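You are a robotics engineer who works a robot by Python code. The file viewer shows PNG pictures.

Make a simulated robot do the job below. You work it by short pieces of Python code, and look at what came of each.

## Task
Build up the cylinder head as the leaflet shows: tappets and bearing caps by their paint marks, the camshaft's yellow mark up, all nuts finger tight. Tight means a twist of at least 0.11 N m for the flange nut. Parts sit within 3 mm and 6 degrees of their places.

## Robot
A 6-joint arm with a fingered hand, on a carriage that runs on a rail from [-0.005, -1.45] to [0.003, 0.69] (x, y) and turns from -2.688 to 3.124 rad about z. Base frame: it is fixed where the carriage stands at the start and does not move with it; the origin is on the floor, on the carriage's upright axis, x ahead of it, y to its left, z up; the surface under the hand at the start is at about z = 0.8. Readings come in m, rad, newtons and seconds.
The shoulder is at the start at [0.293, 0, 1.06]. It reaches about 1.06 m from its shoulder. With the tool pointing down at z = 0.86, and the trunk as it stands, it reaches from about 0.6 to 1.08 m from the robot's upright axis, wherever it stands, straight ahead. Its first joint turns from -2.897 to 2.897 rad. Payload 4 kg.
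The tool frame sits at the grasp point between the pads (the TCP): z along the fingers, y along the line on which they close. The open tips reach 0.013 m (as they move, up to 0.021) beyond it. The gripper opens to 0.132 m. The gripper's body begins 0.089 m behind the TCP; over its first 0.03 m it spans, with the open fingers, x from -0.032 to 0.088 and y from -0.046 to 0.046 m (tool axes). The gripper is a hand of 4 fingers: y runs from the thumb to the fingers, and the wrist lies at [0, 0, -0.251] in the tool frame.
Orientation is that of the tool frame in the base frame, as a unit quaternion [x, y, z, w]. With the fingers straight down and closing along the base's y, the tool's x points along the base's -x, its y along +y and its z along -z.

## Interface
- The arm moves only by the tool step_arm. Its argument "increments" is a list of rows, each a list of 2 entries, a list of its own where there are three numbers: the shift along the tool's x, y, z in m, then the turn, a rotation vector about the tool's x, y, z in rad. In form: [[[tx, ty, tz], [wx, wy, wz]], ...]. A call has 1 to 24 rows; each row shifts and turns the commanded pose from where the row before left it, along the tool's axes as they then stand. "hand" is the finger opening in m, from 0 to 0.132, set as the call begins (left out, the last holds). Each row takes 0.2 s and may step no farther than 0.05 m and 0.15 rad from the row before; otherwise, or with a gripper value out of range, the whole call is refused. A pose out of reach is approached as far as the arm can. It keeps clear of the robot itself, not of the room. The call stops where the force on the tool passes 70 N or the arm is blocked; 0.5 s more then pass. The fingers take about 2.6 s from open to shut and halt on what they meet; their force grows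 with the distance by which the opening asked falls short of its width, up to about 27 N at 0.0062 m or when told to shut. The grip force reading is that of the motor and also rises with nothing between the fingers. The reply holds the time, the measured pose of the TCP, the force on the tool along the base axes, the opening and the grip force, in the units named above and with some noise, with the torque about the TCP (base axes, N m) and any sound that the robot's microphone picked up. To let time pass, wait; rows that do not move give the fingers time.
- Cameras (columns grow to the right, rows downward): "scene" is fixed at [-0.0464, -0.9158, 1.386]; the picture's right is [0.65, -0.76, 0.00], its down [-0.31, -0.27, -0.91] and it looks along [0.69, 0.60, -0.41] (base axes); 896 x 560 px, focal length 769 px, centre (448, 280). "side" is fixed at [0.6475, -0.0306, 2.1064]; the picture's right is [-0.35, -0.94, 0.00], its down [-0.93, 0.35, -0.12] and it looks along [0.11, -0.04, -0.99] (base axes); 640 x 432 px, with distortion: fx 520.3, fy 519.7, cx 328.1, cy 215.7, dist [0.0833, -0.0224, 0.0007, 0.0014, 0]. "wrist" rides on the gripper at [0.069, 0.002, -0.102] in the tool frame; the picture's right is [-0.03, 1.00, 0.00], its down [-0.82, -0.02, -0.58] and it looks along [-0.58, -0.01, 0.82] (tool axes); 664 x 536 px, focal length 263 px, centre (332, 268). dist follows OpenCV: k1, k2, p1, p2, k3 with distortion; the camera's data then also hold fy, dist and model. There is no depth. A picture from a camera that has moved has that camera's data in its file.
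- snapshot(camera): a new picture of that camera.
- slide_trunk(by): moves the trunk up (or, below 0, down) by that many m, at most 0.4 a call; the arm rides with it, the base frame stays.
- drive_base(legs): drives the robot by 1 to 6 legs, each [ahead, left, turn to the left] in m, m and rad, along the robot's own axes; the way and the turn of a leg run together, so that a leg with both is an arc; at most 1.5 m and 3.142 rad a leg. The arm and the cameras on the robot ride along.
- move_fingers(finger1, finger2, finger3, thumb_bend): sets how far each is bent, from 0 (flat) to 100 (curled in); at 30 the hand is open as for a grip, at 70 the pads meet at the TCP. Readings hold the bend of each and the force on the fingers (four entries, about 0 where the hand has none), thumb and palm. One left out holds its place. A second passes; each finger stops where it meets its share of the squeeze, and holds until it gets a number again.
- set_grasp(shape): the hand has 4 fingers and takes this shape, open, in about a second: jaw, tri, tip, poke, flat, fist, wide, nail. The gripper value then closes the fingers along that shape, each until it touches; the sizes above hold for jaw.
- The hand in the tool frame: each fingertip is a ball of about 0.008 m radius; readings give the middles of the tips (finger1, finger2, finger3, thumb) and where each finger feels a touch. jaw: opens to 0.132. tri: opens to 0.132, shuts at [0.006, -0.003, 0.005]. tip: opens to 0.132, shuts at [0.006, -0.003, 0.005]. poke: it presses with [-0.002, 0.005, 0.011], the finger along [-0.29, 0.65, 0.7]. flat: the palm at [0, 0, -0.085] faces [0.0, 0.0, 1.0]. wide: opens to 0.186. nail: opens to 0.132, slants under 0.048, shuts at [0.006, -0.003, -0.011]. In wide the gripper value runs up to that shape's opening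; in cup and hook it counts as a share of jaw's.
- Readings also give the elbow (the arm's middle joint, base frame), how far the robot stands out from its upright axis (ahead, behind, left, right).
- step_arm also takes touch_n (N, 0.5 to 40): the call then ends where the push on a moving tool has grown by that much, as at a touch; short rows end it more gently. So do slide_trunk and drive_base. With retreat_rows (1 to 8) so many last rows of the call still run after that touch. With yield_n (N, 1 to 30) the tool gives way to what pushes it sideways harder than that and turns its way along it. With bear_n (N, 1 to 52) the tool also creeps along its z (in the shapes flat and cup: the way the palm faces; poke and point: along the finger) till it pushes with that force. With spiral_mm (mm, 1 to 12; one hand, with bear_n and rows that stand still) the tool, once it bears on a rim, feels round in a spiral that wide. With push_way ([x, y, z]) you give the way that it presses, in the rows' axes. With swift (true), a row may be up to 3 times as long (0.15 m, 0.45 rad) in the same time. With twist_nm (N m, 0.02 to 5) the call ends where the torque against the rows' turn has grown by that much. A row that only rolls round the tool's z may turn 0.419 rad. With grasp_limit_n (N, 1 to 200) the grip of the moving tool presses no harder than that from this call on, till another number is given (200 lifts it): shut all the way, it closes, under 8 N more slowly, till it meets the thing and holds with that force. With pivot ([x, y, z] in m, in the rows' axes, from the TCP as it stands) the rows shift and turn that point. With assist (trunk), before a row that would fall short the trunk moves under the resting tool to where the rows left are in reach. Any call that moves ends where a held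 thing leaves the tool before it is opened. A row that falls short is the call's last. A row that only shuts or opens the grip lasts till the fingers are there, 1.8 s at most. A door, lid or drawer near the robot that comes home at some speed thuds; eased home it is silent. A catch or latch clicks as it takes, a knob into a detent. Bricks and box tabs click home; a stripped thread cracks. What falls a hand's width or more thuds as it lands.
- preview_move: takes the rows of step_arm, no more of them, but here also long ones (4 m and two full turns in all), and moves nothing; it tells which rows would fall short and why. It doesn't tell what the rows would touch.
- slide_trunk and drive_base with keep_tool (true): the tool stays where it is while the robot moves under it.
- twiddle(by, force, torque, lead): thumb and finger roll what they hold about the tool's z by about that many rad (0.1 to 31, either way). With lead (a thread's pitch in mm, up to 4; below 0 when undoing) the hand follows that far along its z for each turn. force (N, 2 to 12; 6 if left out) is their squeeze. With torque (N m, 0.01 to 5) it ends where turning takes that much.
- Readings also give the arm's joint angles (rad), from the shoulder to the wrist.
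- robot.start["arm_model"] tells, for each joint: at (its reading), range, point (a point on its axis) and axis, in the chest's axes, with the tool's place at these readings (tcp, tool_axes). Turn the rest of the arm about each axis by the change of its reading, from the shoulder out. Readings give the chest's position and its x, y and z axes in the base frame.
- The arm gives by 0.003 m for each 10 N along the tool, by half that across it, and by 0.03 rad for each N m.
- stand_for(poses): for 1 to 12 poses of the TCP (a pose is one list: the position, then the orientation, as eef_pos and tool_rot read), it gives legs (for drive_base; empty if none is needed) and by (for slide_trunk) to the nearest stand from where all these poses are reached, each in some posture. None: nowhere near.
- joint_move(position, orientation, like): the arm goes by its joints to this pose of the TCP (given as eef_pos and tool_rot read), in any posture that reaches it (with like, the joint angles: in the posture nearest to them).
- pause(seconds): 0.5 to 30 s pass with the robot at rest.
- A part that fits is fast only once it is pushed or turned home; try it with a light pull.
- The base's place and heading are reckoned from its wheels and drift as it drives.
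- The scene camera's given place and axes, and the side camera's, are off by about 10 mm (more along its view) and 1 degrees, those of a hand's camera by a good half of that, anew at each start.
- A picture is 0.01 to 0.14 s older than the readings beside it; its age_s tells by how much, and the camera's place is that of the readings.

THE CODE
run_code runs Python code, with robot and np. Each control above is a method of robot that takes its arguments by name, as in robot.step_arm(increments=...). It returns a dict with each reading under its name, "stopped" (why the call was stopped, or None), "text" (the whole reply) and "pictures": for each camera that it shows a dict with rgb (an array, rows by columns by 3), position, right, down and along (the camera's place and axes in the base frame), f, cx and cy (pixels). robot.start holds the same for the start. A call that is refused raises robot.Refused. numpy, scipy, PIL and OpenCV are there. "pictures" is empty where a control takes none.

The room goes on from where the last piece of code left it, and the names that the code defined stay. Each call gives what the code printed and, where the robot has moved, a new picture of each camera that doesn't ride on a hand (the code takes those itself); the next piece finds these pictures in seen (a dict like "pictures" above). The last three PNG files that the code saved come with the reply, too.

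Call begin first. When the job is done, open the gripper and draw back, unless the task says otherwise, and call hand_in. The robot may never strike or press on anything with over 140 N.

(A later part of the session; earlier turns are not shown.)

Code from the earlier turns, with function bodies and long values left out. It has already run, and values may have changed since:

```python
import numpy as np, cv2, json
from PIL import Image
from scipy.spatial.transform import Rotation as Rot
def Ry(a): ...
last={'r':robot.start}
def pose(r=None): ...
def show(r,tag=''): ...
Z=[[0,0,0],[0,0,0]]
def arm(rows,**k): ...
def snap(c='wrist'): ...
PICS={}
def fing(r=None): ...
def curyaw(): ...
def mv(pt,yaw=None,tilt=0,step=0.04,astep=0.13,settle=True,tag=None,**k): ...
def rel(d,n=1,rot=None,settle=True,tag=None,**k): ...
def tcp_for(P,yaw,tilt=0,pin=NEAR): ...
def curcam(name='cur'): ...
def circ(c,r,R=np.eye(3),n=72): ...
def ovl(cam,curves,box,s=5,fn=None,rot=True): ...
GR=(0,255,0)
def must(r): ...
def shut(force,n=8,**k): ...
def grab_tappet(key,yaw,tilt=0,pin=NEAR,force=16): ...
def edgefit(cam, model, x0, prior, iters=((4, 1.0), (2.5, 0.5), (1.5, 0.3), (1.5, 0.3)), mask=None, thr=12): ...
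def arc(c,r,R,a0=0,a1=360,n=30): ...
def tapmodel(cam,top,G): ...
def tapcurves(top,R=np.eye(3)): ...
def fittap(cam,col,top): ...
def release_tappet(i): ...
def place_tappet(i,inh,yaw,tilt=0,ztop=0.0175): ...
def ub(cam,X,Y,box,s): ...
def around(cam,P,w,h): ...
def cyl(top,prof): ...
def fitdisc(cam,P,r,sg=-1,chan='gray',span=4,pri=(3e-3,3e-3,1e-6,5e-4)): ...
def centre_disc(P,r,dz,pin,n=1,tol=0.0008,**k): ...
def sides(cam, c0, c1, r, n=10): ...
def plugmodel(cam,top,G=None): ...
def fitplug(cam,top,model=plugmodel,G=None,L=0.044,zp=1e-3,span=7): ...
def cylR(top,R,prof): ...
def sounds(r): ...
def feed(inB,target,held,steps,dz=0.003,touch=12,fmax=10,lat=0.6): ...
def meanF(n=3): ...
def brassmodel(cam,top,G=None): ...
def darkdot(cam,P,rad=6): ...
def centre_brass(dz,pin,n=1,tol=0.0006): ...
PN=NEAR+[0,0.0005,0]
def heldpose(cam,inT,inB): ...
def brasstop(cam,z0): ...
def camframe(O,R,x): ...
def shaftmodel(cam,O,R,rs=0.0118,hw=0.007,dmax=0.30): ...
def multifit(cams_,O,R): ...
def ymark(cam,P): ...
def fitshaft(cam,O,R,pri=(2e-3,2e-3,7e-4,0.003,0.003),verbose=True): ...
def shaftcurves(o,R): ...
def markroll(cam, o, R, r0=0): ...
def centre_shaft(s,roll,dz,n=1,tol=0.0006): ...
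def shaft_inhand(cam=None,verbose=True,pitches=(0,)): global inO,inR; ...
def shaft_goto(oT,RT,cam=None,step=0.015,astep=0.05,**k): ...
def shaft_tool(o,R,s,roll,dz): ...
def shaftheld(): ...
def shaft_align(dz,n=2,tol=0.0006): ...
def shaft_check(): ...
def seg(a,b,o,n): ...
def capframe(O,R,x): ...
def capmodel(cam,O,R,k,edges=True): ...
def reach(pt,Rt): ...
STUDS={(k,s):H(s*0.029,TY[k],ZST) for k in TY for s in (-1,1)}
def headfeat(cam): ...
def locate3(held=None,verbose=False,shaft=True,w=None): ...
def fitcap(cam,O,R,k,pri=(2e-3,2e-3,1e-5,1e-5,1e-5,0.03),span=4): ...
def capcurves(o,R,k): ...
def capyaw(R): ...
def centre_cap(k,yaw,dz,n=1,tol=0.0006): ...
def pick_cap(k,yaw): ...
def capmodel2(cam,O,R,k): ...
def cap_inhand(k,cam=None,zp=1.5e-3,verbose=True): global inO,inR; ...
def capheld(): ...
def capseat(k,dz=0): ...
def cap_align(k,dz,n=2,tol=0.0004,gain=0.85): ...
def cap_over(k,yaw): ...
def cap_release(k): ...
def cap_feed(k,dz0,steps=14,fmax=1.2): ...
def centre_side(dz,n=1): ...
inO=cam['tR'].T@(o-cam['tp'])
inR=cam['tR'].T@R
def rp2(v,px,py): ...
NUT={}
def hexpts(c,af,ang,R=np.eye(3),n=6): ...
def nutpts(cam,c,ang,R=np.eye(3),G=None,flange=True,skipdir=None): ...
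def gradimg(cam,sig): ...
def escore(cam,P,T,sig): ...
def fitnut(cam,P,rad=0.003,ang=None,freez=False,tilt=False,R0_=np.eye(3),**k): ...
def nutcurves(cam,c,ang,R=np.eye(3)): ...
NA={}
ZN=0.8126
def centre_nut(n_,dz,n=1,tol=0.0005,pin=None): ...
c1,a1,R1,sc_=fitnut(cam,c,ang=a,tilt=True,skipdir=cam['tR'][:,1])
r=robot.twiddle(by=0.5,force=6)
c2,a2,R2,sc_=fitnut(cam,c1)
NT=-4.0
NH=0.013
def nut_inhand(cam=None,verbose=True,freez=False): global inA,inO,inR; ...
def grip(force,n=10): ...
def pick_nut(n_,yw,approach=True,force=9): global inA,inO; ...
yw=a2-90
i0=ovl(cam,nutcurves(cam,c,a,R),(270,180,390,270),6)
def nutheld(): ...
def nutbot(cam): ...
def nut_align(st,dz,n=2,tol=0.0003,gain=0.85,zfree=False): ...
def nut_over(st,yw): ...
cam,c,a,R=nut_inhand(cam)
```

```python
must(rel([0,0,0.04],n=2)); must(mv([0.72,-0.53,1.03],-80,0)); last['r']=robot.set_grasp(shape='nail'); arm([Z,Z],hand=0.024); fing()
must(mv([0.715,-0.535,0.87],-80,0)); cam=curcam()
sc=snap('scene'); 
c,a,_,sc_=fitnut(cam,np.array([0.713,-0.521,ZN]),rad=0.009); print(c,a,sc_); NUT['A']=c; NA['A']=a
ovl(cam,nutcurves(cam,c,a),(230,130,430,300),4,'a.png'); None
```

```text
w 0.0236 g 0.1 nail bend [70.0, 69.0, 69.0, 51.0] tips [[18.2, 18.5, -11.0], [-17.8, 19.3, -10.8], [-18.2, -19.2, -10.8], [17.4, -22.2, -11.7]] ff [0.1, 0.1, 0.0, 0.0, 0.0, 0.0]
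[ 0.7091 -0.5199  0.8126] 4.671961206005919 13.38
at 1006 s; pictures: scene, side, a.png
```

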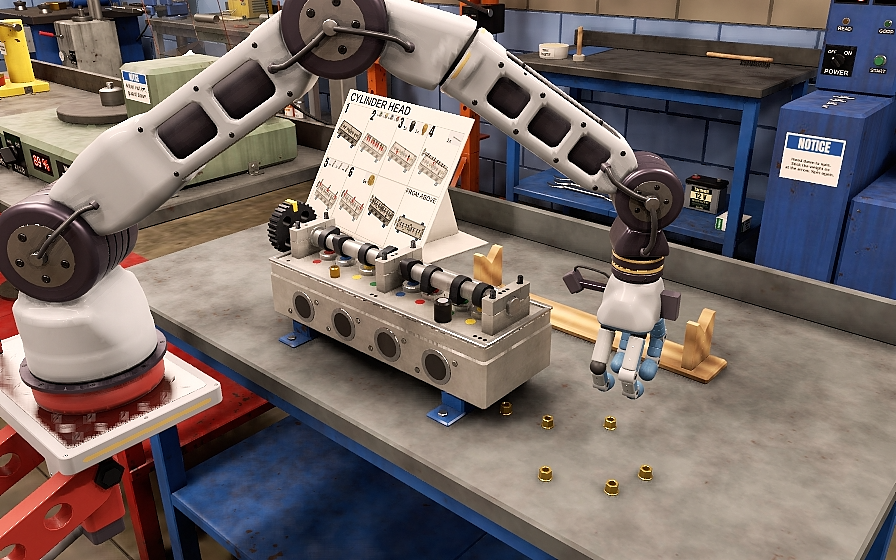

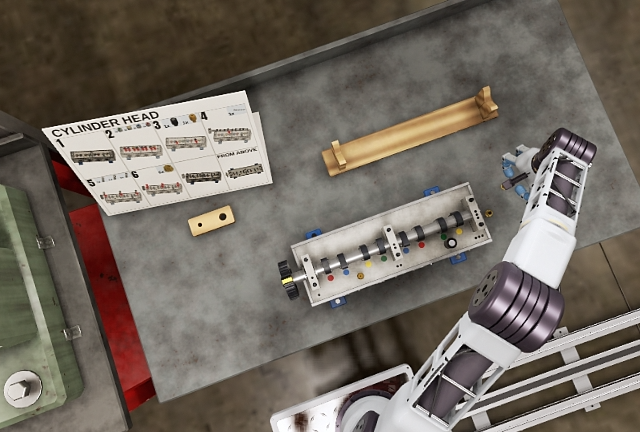

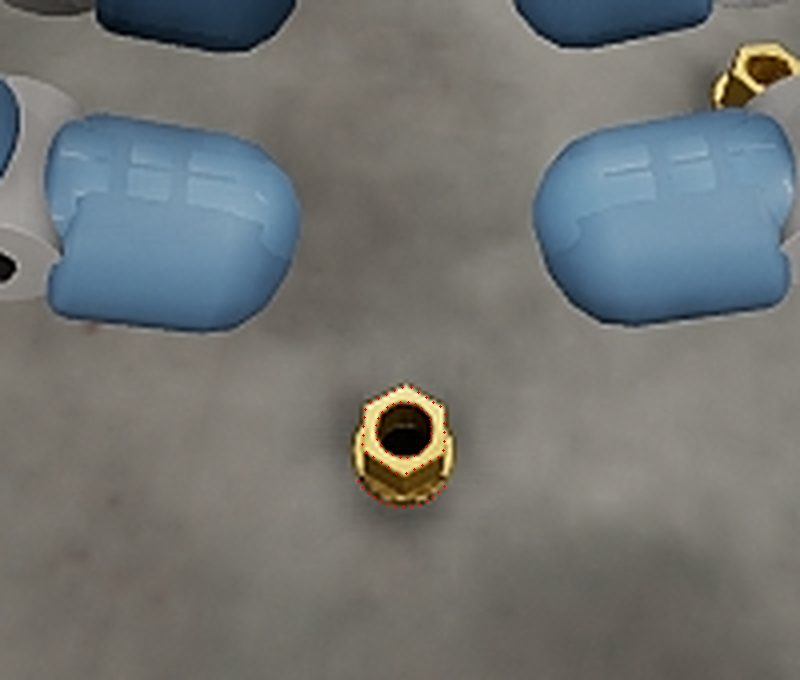

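```python
PNL=np.array([0.018,0.0,-0.011]); yw=NA['A']-90
must(mv(tcp_for(NUT['A']+[0,0,0.018],yw,0,PNL),yw,0,touch_n=3)); centre_nut('A',0.014,pin=PNL); must(rel([0,0,-0.011],n=3,touch_n=3)); centre_nut('A',0.002,n=2,pin=PNL)
r=rel([0,0,-0.009],n=9,touch_n=2.5,tag='table'); print(meanF(),last['r']['finger forces'],last['r'].get('touch'))
cam0,c,a=centre_nut('A',0,n=0,pin=PNL); ims=[ovl(cam0,nutcurves(cam0,c,a),(280,200,380,290),4)]
r=arm([Z],hand=0.0,grasp_limit_n=5)
for i in range(3):
    print(r['time'],r['width'],r['grasp_force'],r['finger forces'],r.get('touch'),r['fingertips'][0],r['fingertips'][3]); cam=curcam(); ims.append(ovl(cam,nutcurves(cam,c,a),(280,200,380,290),4)); r=arm([Z,Z,Z])
Image.fromarray(np.hstack(ims)).save('a.png')
```

```text
err [-0.58 -0.13 -1.15] 1.7 14.74
 err [-0.95 -0.5  -0.98] 3.7 14.7
 err [-1.4   1.01 -1.19] 2.3 14.17
 err [-0.76 -0.06 -0.94] 0.8 14.27
 err [0.77 0.09 0.37] 0.3 14.16
table t 1012.9 p [ 0.7103 -0.5367  0.7973] rpy [  0.08  -0.08 -85.38] F [0.3, 1.1, 1.1] T [-0.04, -0.01, 0.02] w 0.0244 g 0.0 stop stopped in row 9: the force on the tool changed by as much as was asked; the commanded pose now lies on the row's line, as far along as the tool got
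[0.29 0.09 0.27] [0.1, 0.0, 0.1, 0.0, 0.3, 0.0] None
 err [ 0.21 -0.1   4.63] 2.0 13.93
1014.2 0.0139 0.1 [1.4, 0.1, 0.0, 0.1, 1.1, 0.0] [[0.0182, 0.0099, -0.0071], None, None, [0.017, -0.0106, -0.0078]] [0.0178, 0.0142, -0.0112] [0.0181, -0.0154, -0.0105]
1015.1 0.0063 4.4 [4.2, 0.0, 0.1, 0.0, 4.8, 0.0] [[0.0153, 0.0073, -0.007], None, None, [0.0157, -0.0091, -0.0056]] [0.0178, 0.0131, -0.011] [0.018, -0.0145, -0.0111]
1015.8 0.0052 5.3 [4.8, 0.0, 0.0, 0.0, 4.9, 0.0] [[0.0156, 0.0072, -0.0075], None, None, [0.0159, -0.0092, -0.0053]] [0.0178, 0.0131, -0.011] [0.018, -0.0145, -0.0111]
at 1017 s; pictures: scene, side, a.png
```

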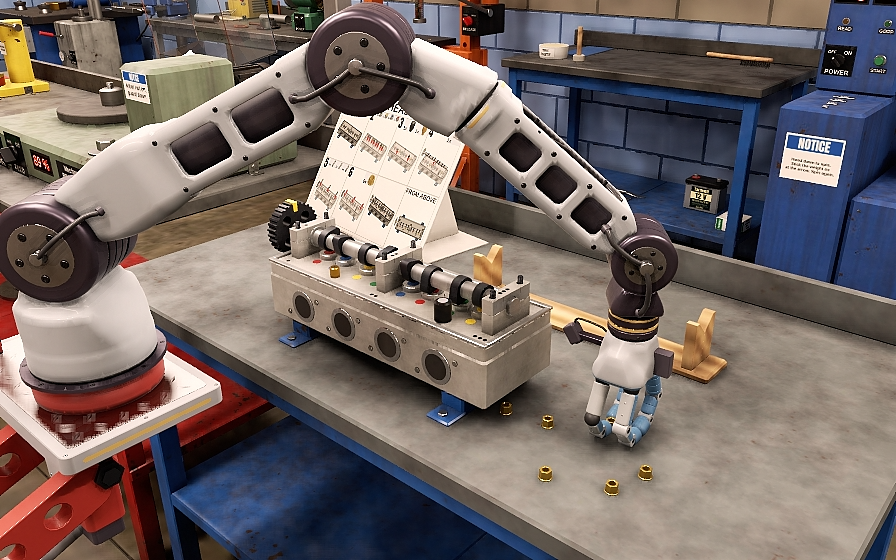

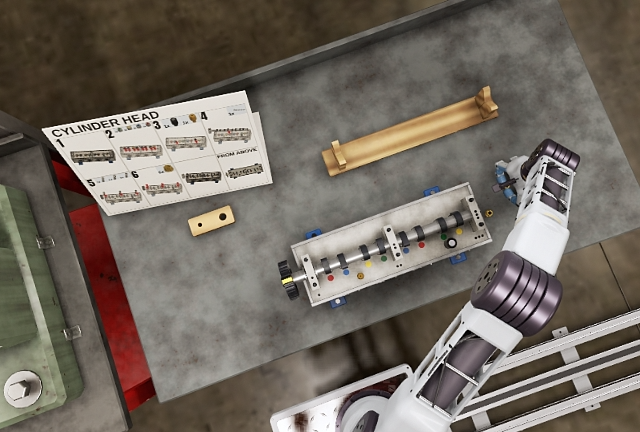

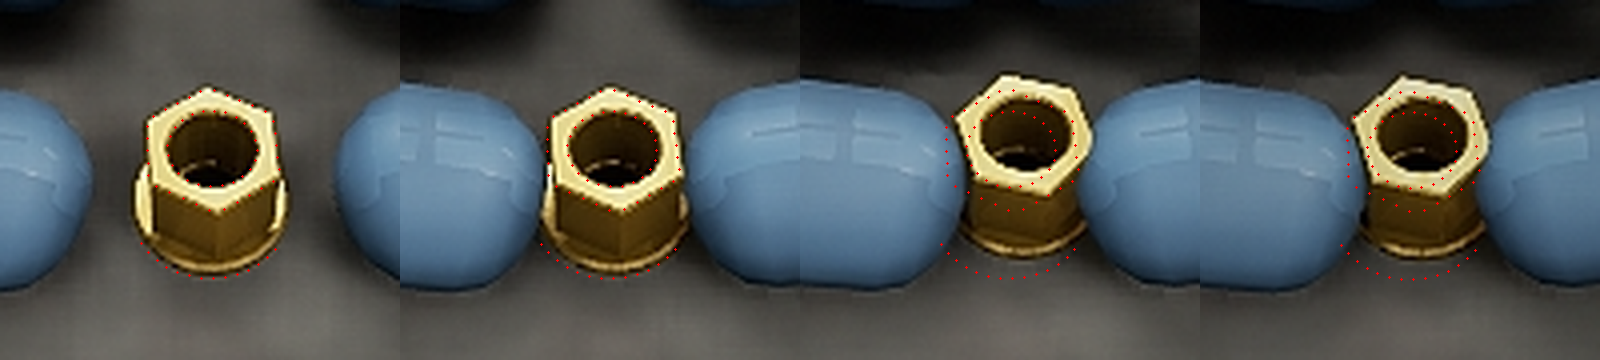

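```python
arm([Z,Z],hand=0.024); cam=curcam(); c,a,_,sc_=fitnut(cam,c); NUT['A']=c; NA['A']=a; print(c,a,sc_)
must(rel([0,0,0.05],n=4)); last['r']=robot.set_grasp(shape='tip'); arm([Z,Z],hand=0.024)
def softgrip(force,n=8):
    r=arm([Z],hand=0.0,grasp_limit_n=force)
    for i in range(n):
        ff=r['finger forces']
        if min(ff[0],ff[4])>0.7*force or r['width']<0.001: break
        r=arm([Z,Z])
    return r
def pick_nut(n_,yw,z0=0.07,force=5):
    global inO,inA
    must(mv(tcp_for(NUT[n_]+[0,0,z0],yw,NT),yw,NT,hand=0.024)); must(mv(tcp_for(NUT[n_]+[0,0,0.018],yw,NT),yw,NT,touch_n=3))
    centre_nut(n_,0.014); must(rel([0,0,-0.011],n=3,touch_n=3)); cam,c,a=centre_nut(n_,0.002,n=2)
    p,R=pose(); r=arm([[list(R.T@[0,0,-0.001]),[0,0,0]]]*8+[Z],touch_n=2.5); cam0,c,a=centre_nut(n_,-0.0025,n=0)
    e=c-(cam0['tp']+cam0['tR']@PN); e[2]=0
    if np.linalg.norm(e[:2])>0.0009: rel(e); cam0,c,a=centre_nut(n_,-0.0025,n=0)
    print(' z',cam0['tp'][2],meanF()); ims=[ovl(cam0,nutcurves(cam0,c,a),(280,185,380,275),4)]
    softgrip(force); fing(); print(last['r'].get('touch'))
    inO=cam0['tR'].T@(c-cam0['tp']); inA=(a-np.degrees(np.arctan2(cam0['tR'][1,1],cam0['tR'][0,1]))+30)%60-30
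    cam,c,a,R=nut_inhand(); ims.append(ovl(cam,nutcurves(cam,c,a,R),(280,185,380,275),4)); ok=min(last['r']['finger forces'][0],last['r']['finger forces'][4])>2
    if ok:
        must(rel([0,0,0.016],n=4)); cam,c,a,R=nut_inhand(); inO=cam['tR'].T@(c-cam['tp']); ims.append(ovl(cam,nutcurves(cam,c,a,R),(280,185,380,275),4)); fing()
        ok=min(last['r']['finger forces'][0],last['r']['finger forces'][4])>2
    PICS['pick']=np.hstack(ims); Image.fromarray(PICS['pick']).save('a.png')
    if not ok: raise RuntimeError('nut not held')
    return cam,c,a,R
cam,c,a,R=pick_nut('A',(NA['A']-90+110)%60-110,z0=0.04)
```

```text
[ 0.708  -0.5211  0.8126] 20.15922639311865 14.43
 err [-1.28 -3.02 -2.54] 0.2 14.86
 err [-0.25  0.72 -0.8 ] -0.2 14.59
 err [-0.57  1.23 -1.73] 1.1 14.88
 err [ 0.46  0.15 -0.63] 0.7 14.66
 err [ 0.41  0.17 -0.68] 0.0 14.83
 err [ 0.51 -0.63 -0.5 ] -0.6 14.55
 z 0.8168249170700406 [-0.13  0.    0.04]
 w 0.0073 g 4.3 tip bend [67.0, 71.0, 71.0, 67.0] tips [[17.5, 13.7, 5.2], [-18.1, 5.8, 5.3], [-18.5, -7.6, 5.1], [17.9, -11.2, 4.9]] ff [2.9, 0.0, 0.1, 0.0, 2.9, 0.0]
[[0.0158, 0.0078, 0.0044], None, None, [0.0158, -0.0061, 0.0049]]
 nut in hand [16.86 -0.23  3.07] flat 4.8 tilt [-1.7  1.8] 7.46
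 nut in hand [16.82 -0.25  3.07] flat 5.2 tilt [-3.2  2.7] 7.38
 w 0.0073 g 4.2 tip bend [67.0, 71.0, 71.0, 67.0] tips [[17.5, 13.7, 5.2], [-18.1, 5.8, 5.3], [-18.5, -7.6, 5.1], [17.9, -11.2, 4.9]] ff [2.9, 0.0, 0.0, 0.0, 2.9, 0.0]
at 1038 s; pictures: scene, side, a.png
```

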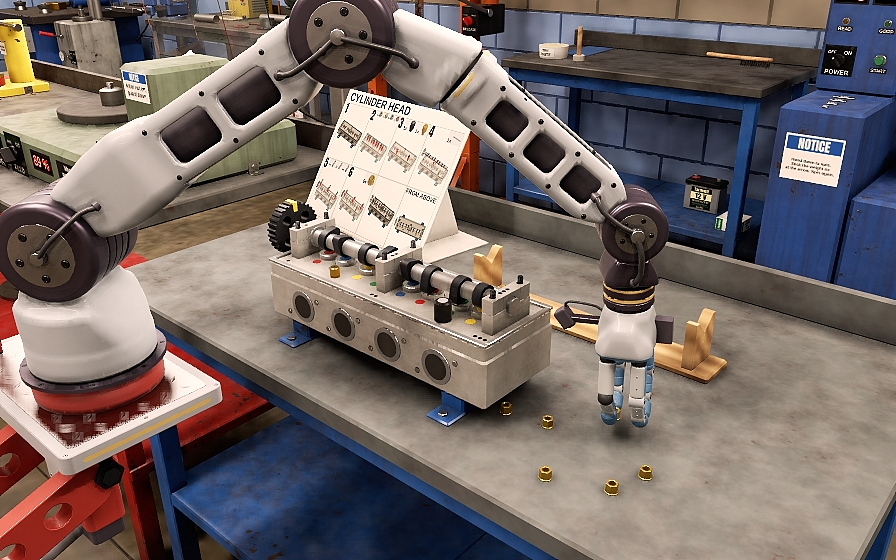

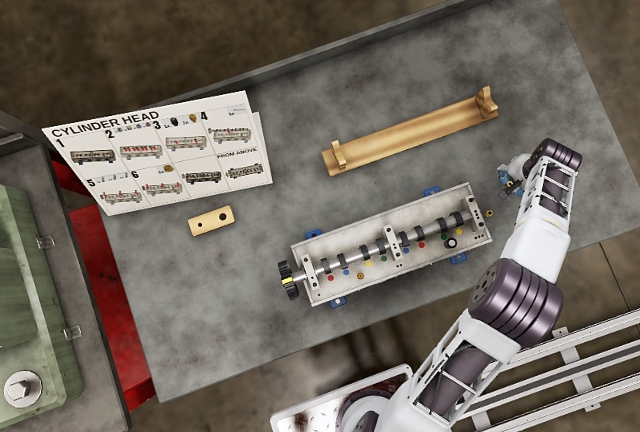

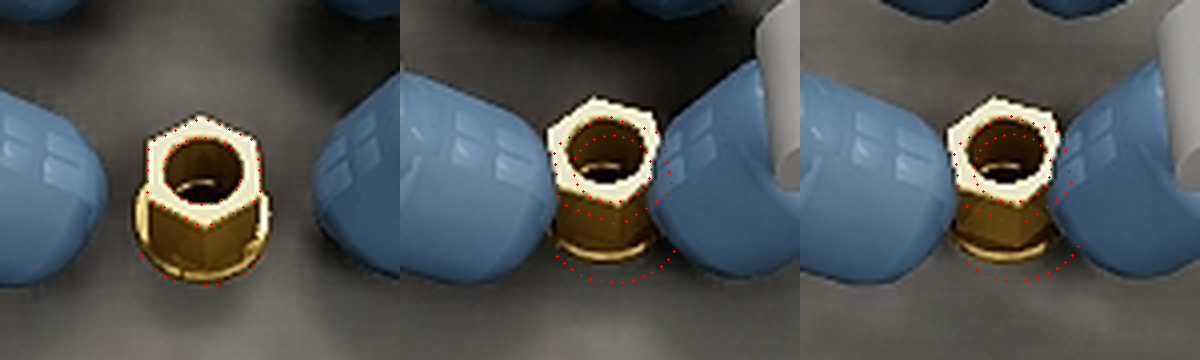

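```python
cam=curcam()
print(inO,inA)
O=cam['tp']+cam['tR']@inO
c,a,R,sc_=fitnut(cam,O,rad=0.0035,tilt=True,freez=False,skipdir=cam['tR'][:,1])
ya=np.degrees(np.arctan2(cam['tR'][1,1],cam['tR'][0,1]))
print(np.round(cam['tR'].T@(c-cam['tp'])*1000,2),(a-ya+30)%60-30,np.degrees(Rot.from_matrix(R).as_rotvec()),sc_)
i1=ovl(cam,nutcurves(cam,c,a,R),(270,175,390,285),6); i2=ovl(cam,[],(270,175,390,285),6)
Image.fromarray(np.hstack([i1,i2])).save('a.png')
Image.fromarray(cam['rgb'][::-1,::-1]).save('b.png')
```

```text
[ 0.0168 -0.0003  0.0031] -0.6404932609160348
[14.34  0.44  3.24] 9.90180969264786 [-3.3234  1.4157  0.    ] 14.98
at 1038 s; pictures: a.png, b.png
```

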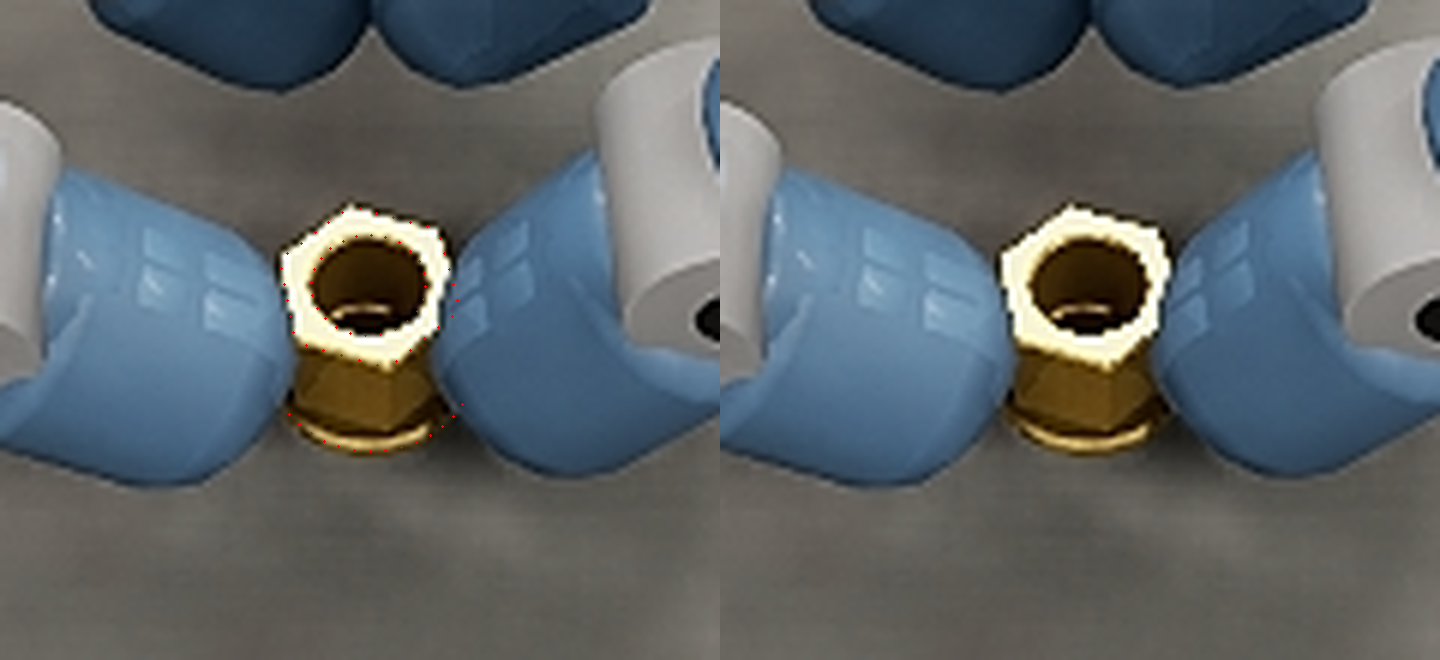

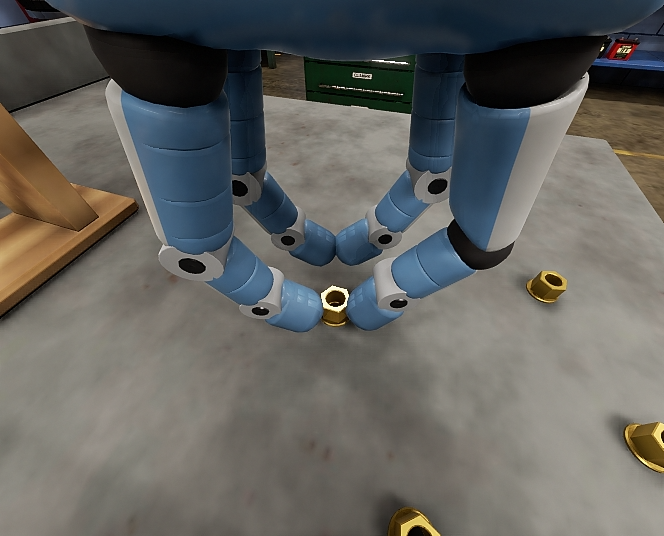

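```python
inO=cam['tR'].T@(c-cam['tp']); inA=10
print(c)
r=rel([0,0,-0.010],n=3,touch_n=2.0); show(r)
p,R=pose(); r=arm([[list(R.T@[0,0,-0.001]),[0,0,0]]]*9+[Z],touch_n=1.5); show(r); fing()
cam,c,a,R=nut_inhand(); print(c); i1=ovl(cam,nutcurves(cam,c,a,R),(270,175,390,285),6,fn='a.png')
```

```text
[ 0.7093 -0.5248  0.8282]
 t 1039.1 p [ 0.7136 -0.5394  0.822 ] rpy [  0.13  -3.97 -70.21] F [0.5, -0.5, -0.4] T [-0.04, -0.01, -0.01] w 0.0073 g 4.0 stop None
 t 1041.3 p [ 0.7128 -0.5384  0.8152] rpy [  0.23  -3.91 -70.28] F [0.9, 0.1, 0.5] T [0.02, -0.01, 0.03] w 0.0073 g 4.6 stop stopped in row 8: the force on the tool changed by as much as was asked; the commanded pose now lies on the row's line, as far along as the tool got
 w 0.0073 g 4.6 tip bend [67.0, 71.0, 71.0, 67.0] tips [[17.5, 13.7, 5.2], [-18.1, 5.8, 5.3], [-18.3, -7.5, 3.5], [17.9, -11.2, 4.9]] ff [3.1, 0.1, 0.0, 0.0, 3.7, 0.0]
 nut in hand [14.29  0.47  3.25] flat 10.5 tilt [-4.  -0.2] 15.48
[ 0.7091 -0.525   0.811 ]
at 1041 s; pictures: scene, side, a.png
```

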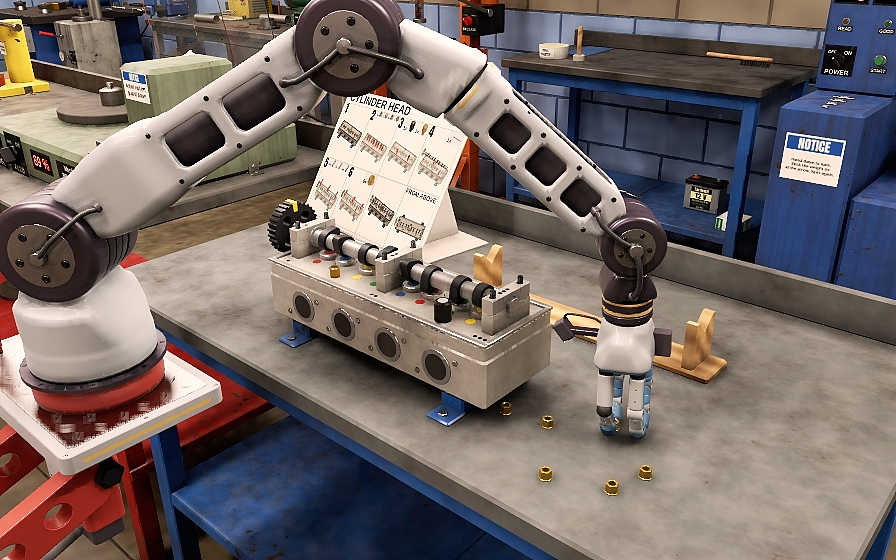

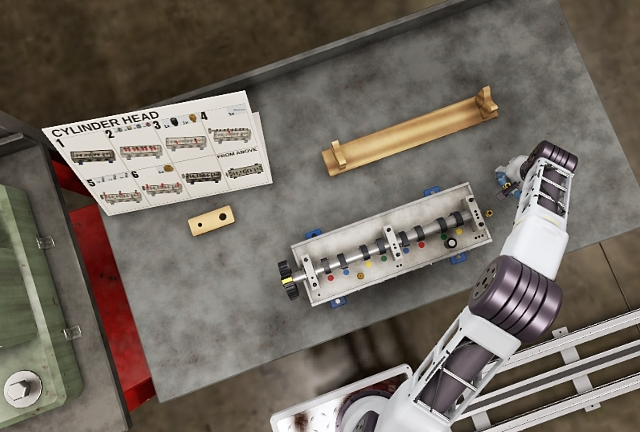

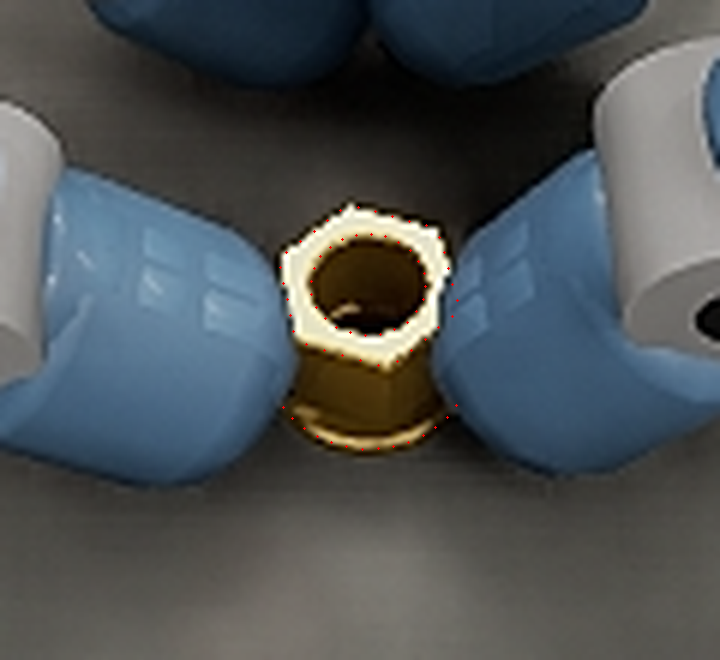

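```python
r=arm([Z,Z,Z],hand=0.024); fing()
must(rel([0,0,0.016],n=4))
cam=curcam(); c,a,_,sc_=fitnut(cam,np.array([0.709,-0.525,ZN])); print(c,a,sc_)
NUT['A']=c.copy(); NA['A']=a
yw=curyaw(); yw=yw+((a-90-yw+30)%60-30); print(yw)
must(mv(tcp_for(c+[0,0,0.016],yw,0),yw,0))
centre_nut('A',0.014); must(rel([0,0,-0.011],n=3,touch_n=3)); cam,c,a=centre_nut('A',0.002,n=2)
print(cam['tp'],cam['tR'].T@(c-cam['tp'])); ovl(cam,nutcurves(cam,c,a),(270,175,390,285),6,fn='a.png'); fing()
```

```text
w 0.0223 g 0.1 tip bend [65.0, 67.0, 67.0, 64.0] tips [[18.3, 17.1, 2.9], [-17.5, 14.0, 3.3], [-17.1, -13.9, 3.2], [17.6, -16.1, 4.0]] ff [0.1, 0.0, 0.0, 0.0, 0.1, 0.0]
[ 0.7081 -0.5248  0.8126] 30.859593221295025 15.37
-59.14040677870497
 err [-0.61 -1.01 -1.52] 1.0 14.29
 err [-0.28  0.16 -1.07] 1.1 13.98
 err [ 0.06 -0.31 -1.37] 0.5 13.88
 err [ 0.12 -0.42 -0.89] -0.7 14.06
 err [-0.69  0.52  0.96] 0.7 14.0
[ 0.718  -0.5402  0.8186] [0.0188 0.0002 0.006 ]
 w 0.0241 g 0.0 tip bend [63.0, 63.0, 63.0, 63.0] tips [[18.5, 19.0, 4.9], [-17.6, 20.3, 4.7], [-18.1, -19.9, 5.3], [17.5, -20.3, 5.2]] ff [0.0, 0.0, 0.0, 0.0, 0.0, 0.1]
at 1048 s; pictures: scene, side, a.png
```

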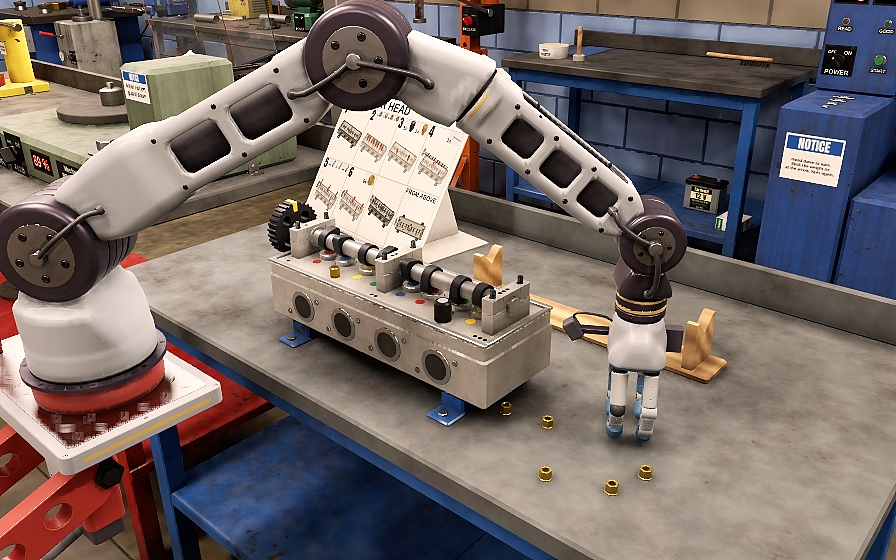

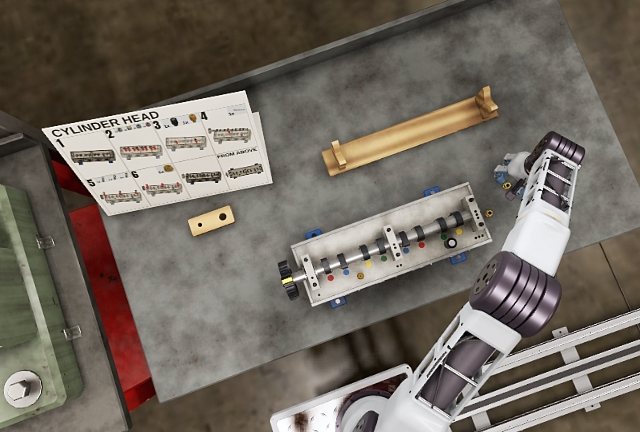

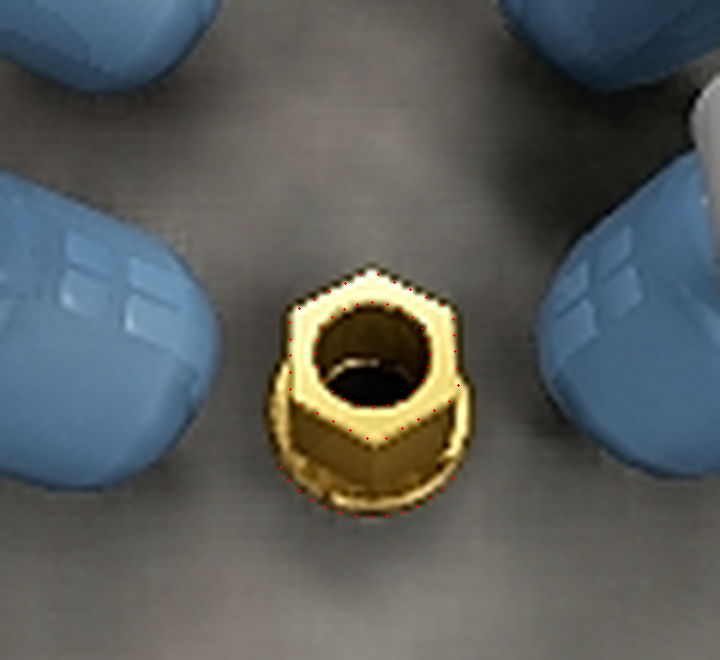

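```python
must(rel([0,0,-0.0030],n=3,touch_n=2.5)); cam,c,a=centre_nut('A',-0.002,n=0)
print(cam['tp'],np.round(cam['tR'].T@(c-cam['tp'])*1000,2))
ims=[]
def peek():
    cam=curcam(); cc,aa,_,s=fitnut(cam,c,rad=0.002,ang=a,skipdir=cam['tR'][:,1]); print('  ',np.round(cam['tp'],4),np.round(cam['tR'].T@(cc-cam['tp'])*1000,2),round(aa,1),s); fing(); print('   ',last['r'].get('touch'))
    ims.append(ovl(cam,[],(285,185,375,275),4))
peek()
for h in (0.018,0.0145,0.011):
    arm([Z,Z],hand=h,grasp_limit_n=8); peek()
Image.fromarray(np.hstack(ims)).save('a.png')
```

```text
err [-0.69  0.57 -0.98] -2.5 13.47
[ 0.7183 -0.5401  0.8165] [18.85  0.2   3.99]
   [ 0.7183 -0.5401  0.8165] [18.85  0.2   3.99] 31.7 14.28
 w 0.0241 g 0.0 tip bend [63.0, 63.0, 63.0, 63.0] tips [[18.5, 19.0, 4.9], [-17.6, 20.3, 4.7], [-18.1, -19.9, 5.3], [17.5, -20.3, 5.2]] ff [0.0, 0.0, 0.0, 0.0, 0.0, 0.1]
    None
   [ 0.7182 -0.5402  0.8166] [18.82 -0.55  4.03] 29.1 14.17
 w 0.0179 g 0.0 tip bend [65.0, 65.0, 65.0, 64.0] tips [[17.9, 16.3, 5.1], [-18.7, 17.6, 4.9], [-17.8, -16.3, 5.8], [18.4, -17.6, 5.2]] ff [0.0, 0.0, 0.0, 0.0, 0.1, 0.1]
    None
   [ 0.7182 -0.5402  0.8166] [18.86 -0.1   4.03] 30.7 14.27
 w 0.0126 g 0.0 tip bend [65.0, 66.0, 66.0, 66.0] tips [[18.0, 14.5, 5.4], [-18.1, 15.7, 4.3], [-17.8, -13.6, 5.3], [18.6, -15.2, 5.8]] ff [0.0, 0.0, 0.0, 0.0, 0.0, 0.1]
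    None
   [ 0.7183 -0.5401  0.8166] [18.67 -0.09  3.98] 30.2 14.4
 w 0.0118 g 0.1 tip bend [66.0, 67.0, 67.0, 66.0] tips [[18.1, 13.8, 5.0], [-17.7, 12.9, 4.4], [-17.8, -13.6, 5.3], [18.0, -14.0, 4.9]] ff [1.0, 0.0, 0.0, 0.1, 0.9, 0.0]
    [[0.0178, 0.0083, 0.0043], None, None, [0.0188, -0.0073, 0.0046]]
at 1052 s; pictures: scene, side, a.png
```

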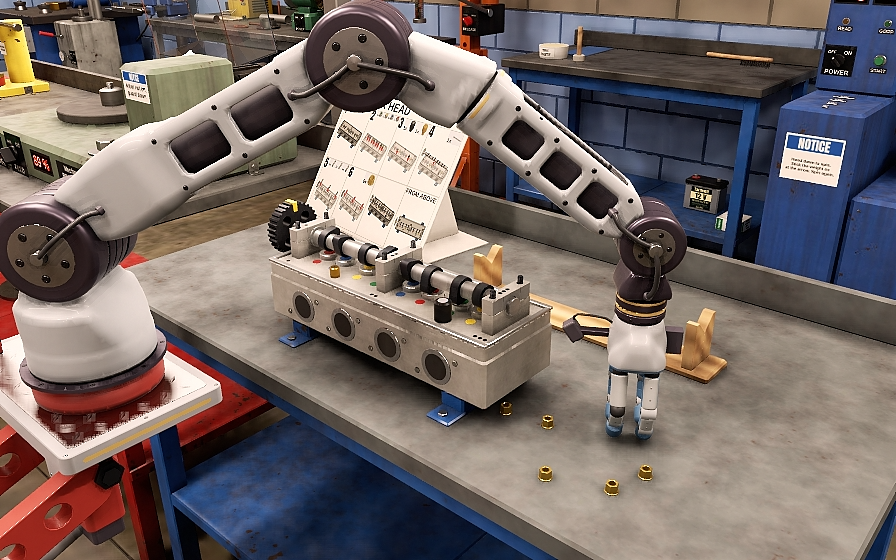

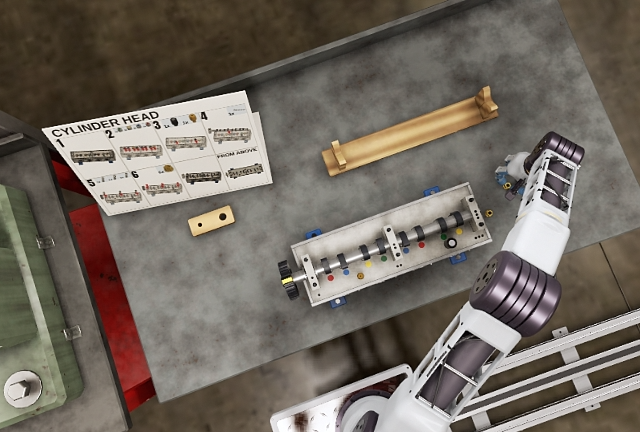

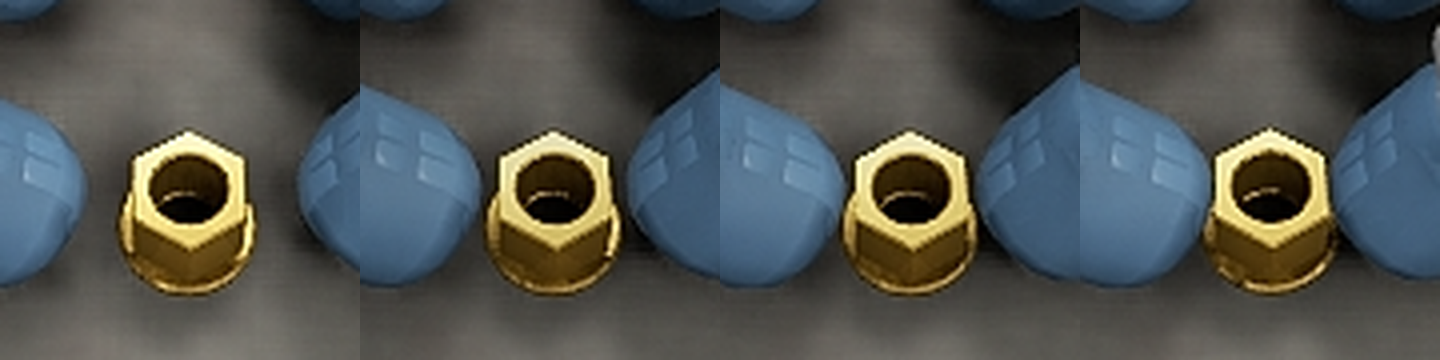

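```python
ims=[]
arm([Z,Z],hand=0.018); must(rel([0,0,-0.0013],n=2,touch_n=2.5)); peek()
for h in (0.012,0.008,0.004):
    arm([Z,Z],hand=h,grasp_limit_n=6); peek()
Image.fromarray(np.hstack(ims)).save('a.png')
```

```text
[ 0.7178 -0.5399  0.8149] [19.01 -0.35  2.3 ] 30.2 13.62
 w 0.0171 g 0.0 tip bend [65.0, 65.0, 65.0, 65.0] tips [[18.7, 16.5, 4.8], [-17.9, 17.1, 5.1], [-17.7, -16.4, 4.8], [17.7, -16.7, 5.7]] ff [0.1, 0.0, 0.0, 0.0, 0.1, 0.0]
    None
   [ 0.7178 -0.5399  0.8149] [18.71 -0.49  2.31] 27.6 14.3
 w 0.0125 g 3.8 tip bend [67.0, 71.0, 71.0, 66.0] tips [[17.7, 12.4, 5.1], [-18.1, 7.1, 2.7], [-17.3, -7.5, 2.7], [18.0, -14.0, 4.4]] ff [4.2, 0.0, 0.1, 0.0, 4.3, 0.0]
    [[0.0191, 0.0064, 0.0057], None, None, [0.0189, -0.008, 0.0049]]
   [ 0.7179 -0.5399  0.8149] [18.84 -0.2   2.31] 26.1 14.43
 w 0.011 g 6.6 tip bend [67.0, 71.0, 71.0, 66.0] tips [[17.7, 12.4, 5.1], [-18.1, 7.1, 2.7], [-18.6, -7.6, 4.1], [18.2, -12.9, 5.0]] ff [5.2, 0.1, 0.0, 0.0, 5.4, 0.1]
    [[0.0184, 0.0068, 0.0047], None, None, [0.0187, -0.0081, 0.0044]]
   [ 0.7178 -0.5399  0.8149] [18.84 -0.17  2.31] 26.1 13.98
 w 0.0109 g 6.5 tip bend [67.0, 71.0, 71.0, 66.0] tips [[17.7, 12.4, 5.1], [-18.1, 7.1, 2.7], [-18.6, -7.6, 4.1], [18.2, -12.9, 5.0]] ff [5.4, 0.0, 0.0, 0.0, 5.4, 0.1]
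    [[0.0183, 0.0072, 0.0052], None, None, [0.0189, -0.0079, 0.0045]]
at 1056 s; pictures: scene, side, a.png
```

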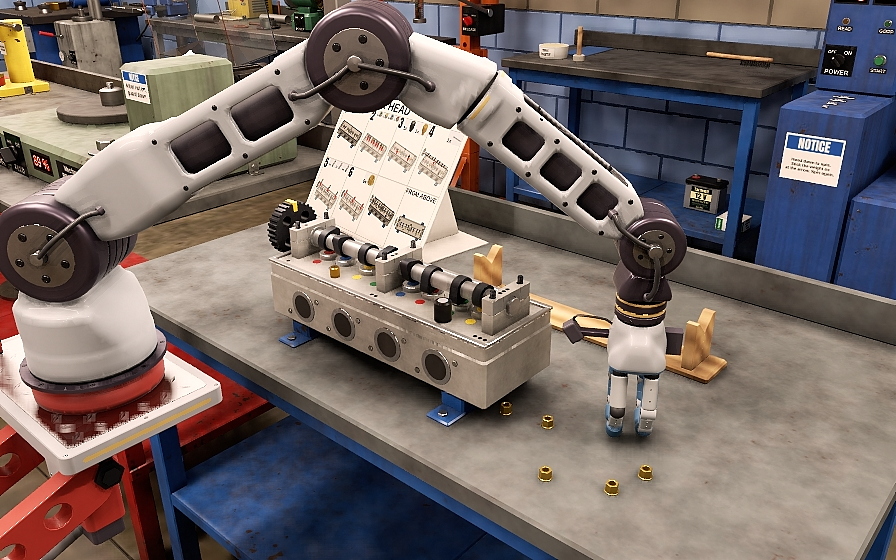

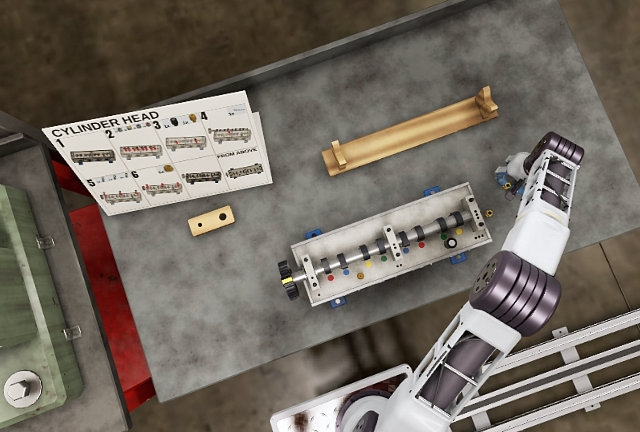

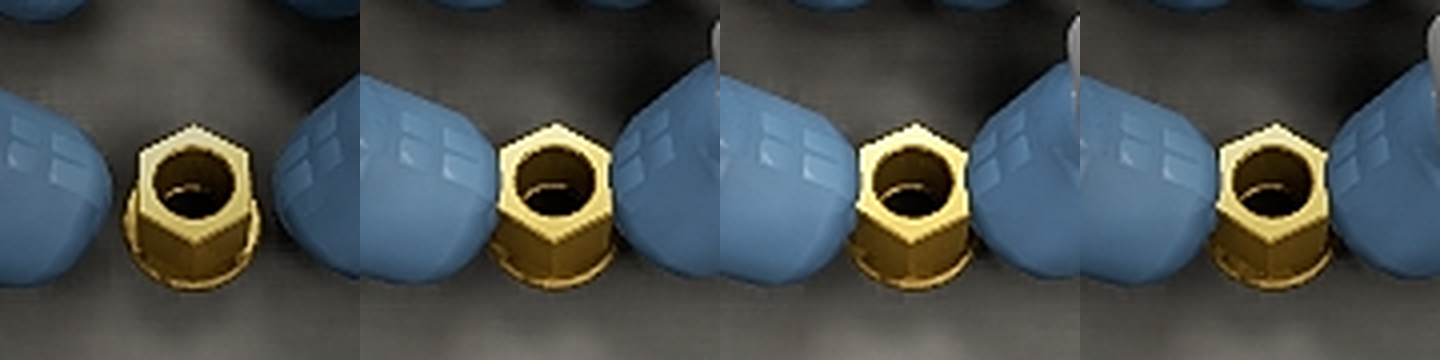

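```python
arm([Z,Z],hand=0.0,grasp_limit_n=6); fing()
inO=np.array([0.0188,-0.0002,0.0023]); inA=0
must(rel([0,0,0.02],n=4)); cam,c,a,R=nut_inhand(); fing(); print(last['r']['touch'])
ovl(cam,nutcurves(cam,c,a,R),(280,185,380,275),6,fn='a.png')
print(list(PICS.keys()))
im=seen['side']['rgb']; Image.fromarray(im).crop((35,85,280,220)).resize((245*6,135*6),Image.LANCZOS).save('b.png')
```

```text
w 0.0109 g 6.1 tip bend [67.0, 71.0, 71.0, 66.0] tips [[17.7, 12.4, 5.1], [-18.1, 7.1, 2.7], [-18.6, -7.6, 4.1], [18.2, -12.9, 5.0]] ff [5.5, 0.1, 0.1, 0.1, 5.3, 0.0]
 nut in hand [18.86 -0.21  2.3 ] flat -3.6 tilt [-2.5 -1.9] 14.21
 w 0.0109 g 6.0 tip bend [67.0, 71.0, 71.0, 66.0] tips [[17.7, 12.4, 5.1], [-18.1, 7.1, 2.7], [-18.6, -7.6, 4.1], [18.2, -12.9, 5.0]] ff [5.4, 0.0, 0.0, 0.1, 5.4, 0.1]
[[0.0175, 0.0075, 0.0049], None, None, [0.0191, -0.0081, 0.0057]]
['o1', 'l1', 'p3', 'p8', 'p5', 's0', 's1', 's2', 's3', 's4', 's5', 's6', 's7', 's8', 's9', 's10', 's11', 's12', 's13', 'tri', 'tip', 'nail', 'nail0.0', 'tip0.012', 'tip0.0', 't0', 't1', 't2', 't3', 't4', 't5', 't6', 'cur', 'ins', 'pick']
at 1057 s; pictures: scene, side, a.png, b.png
```

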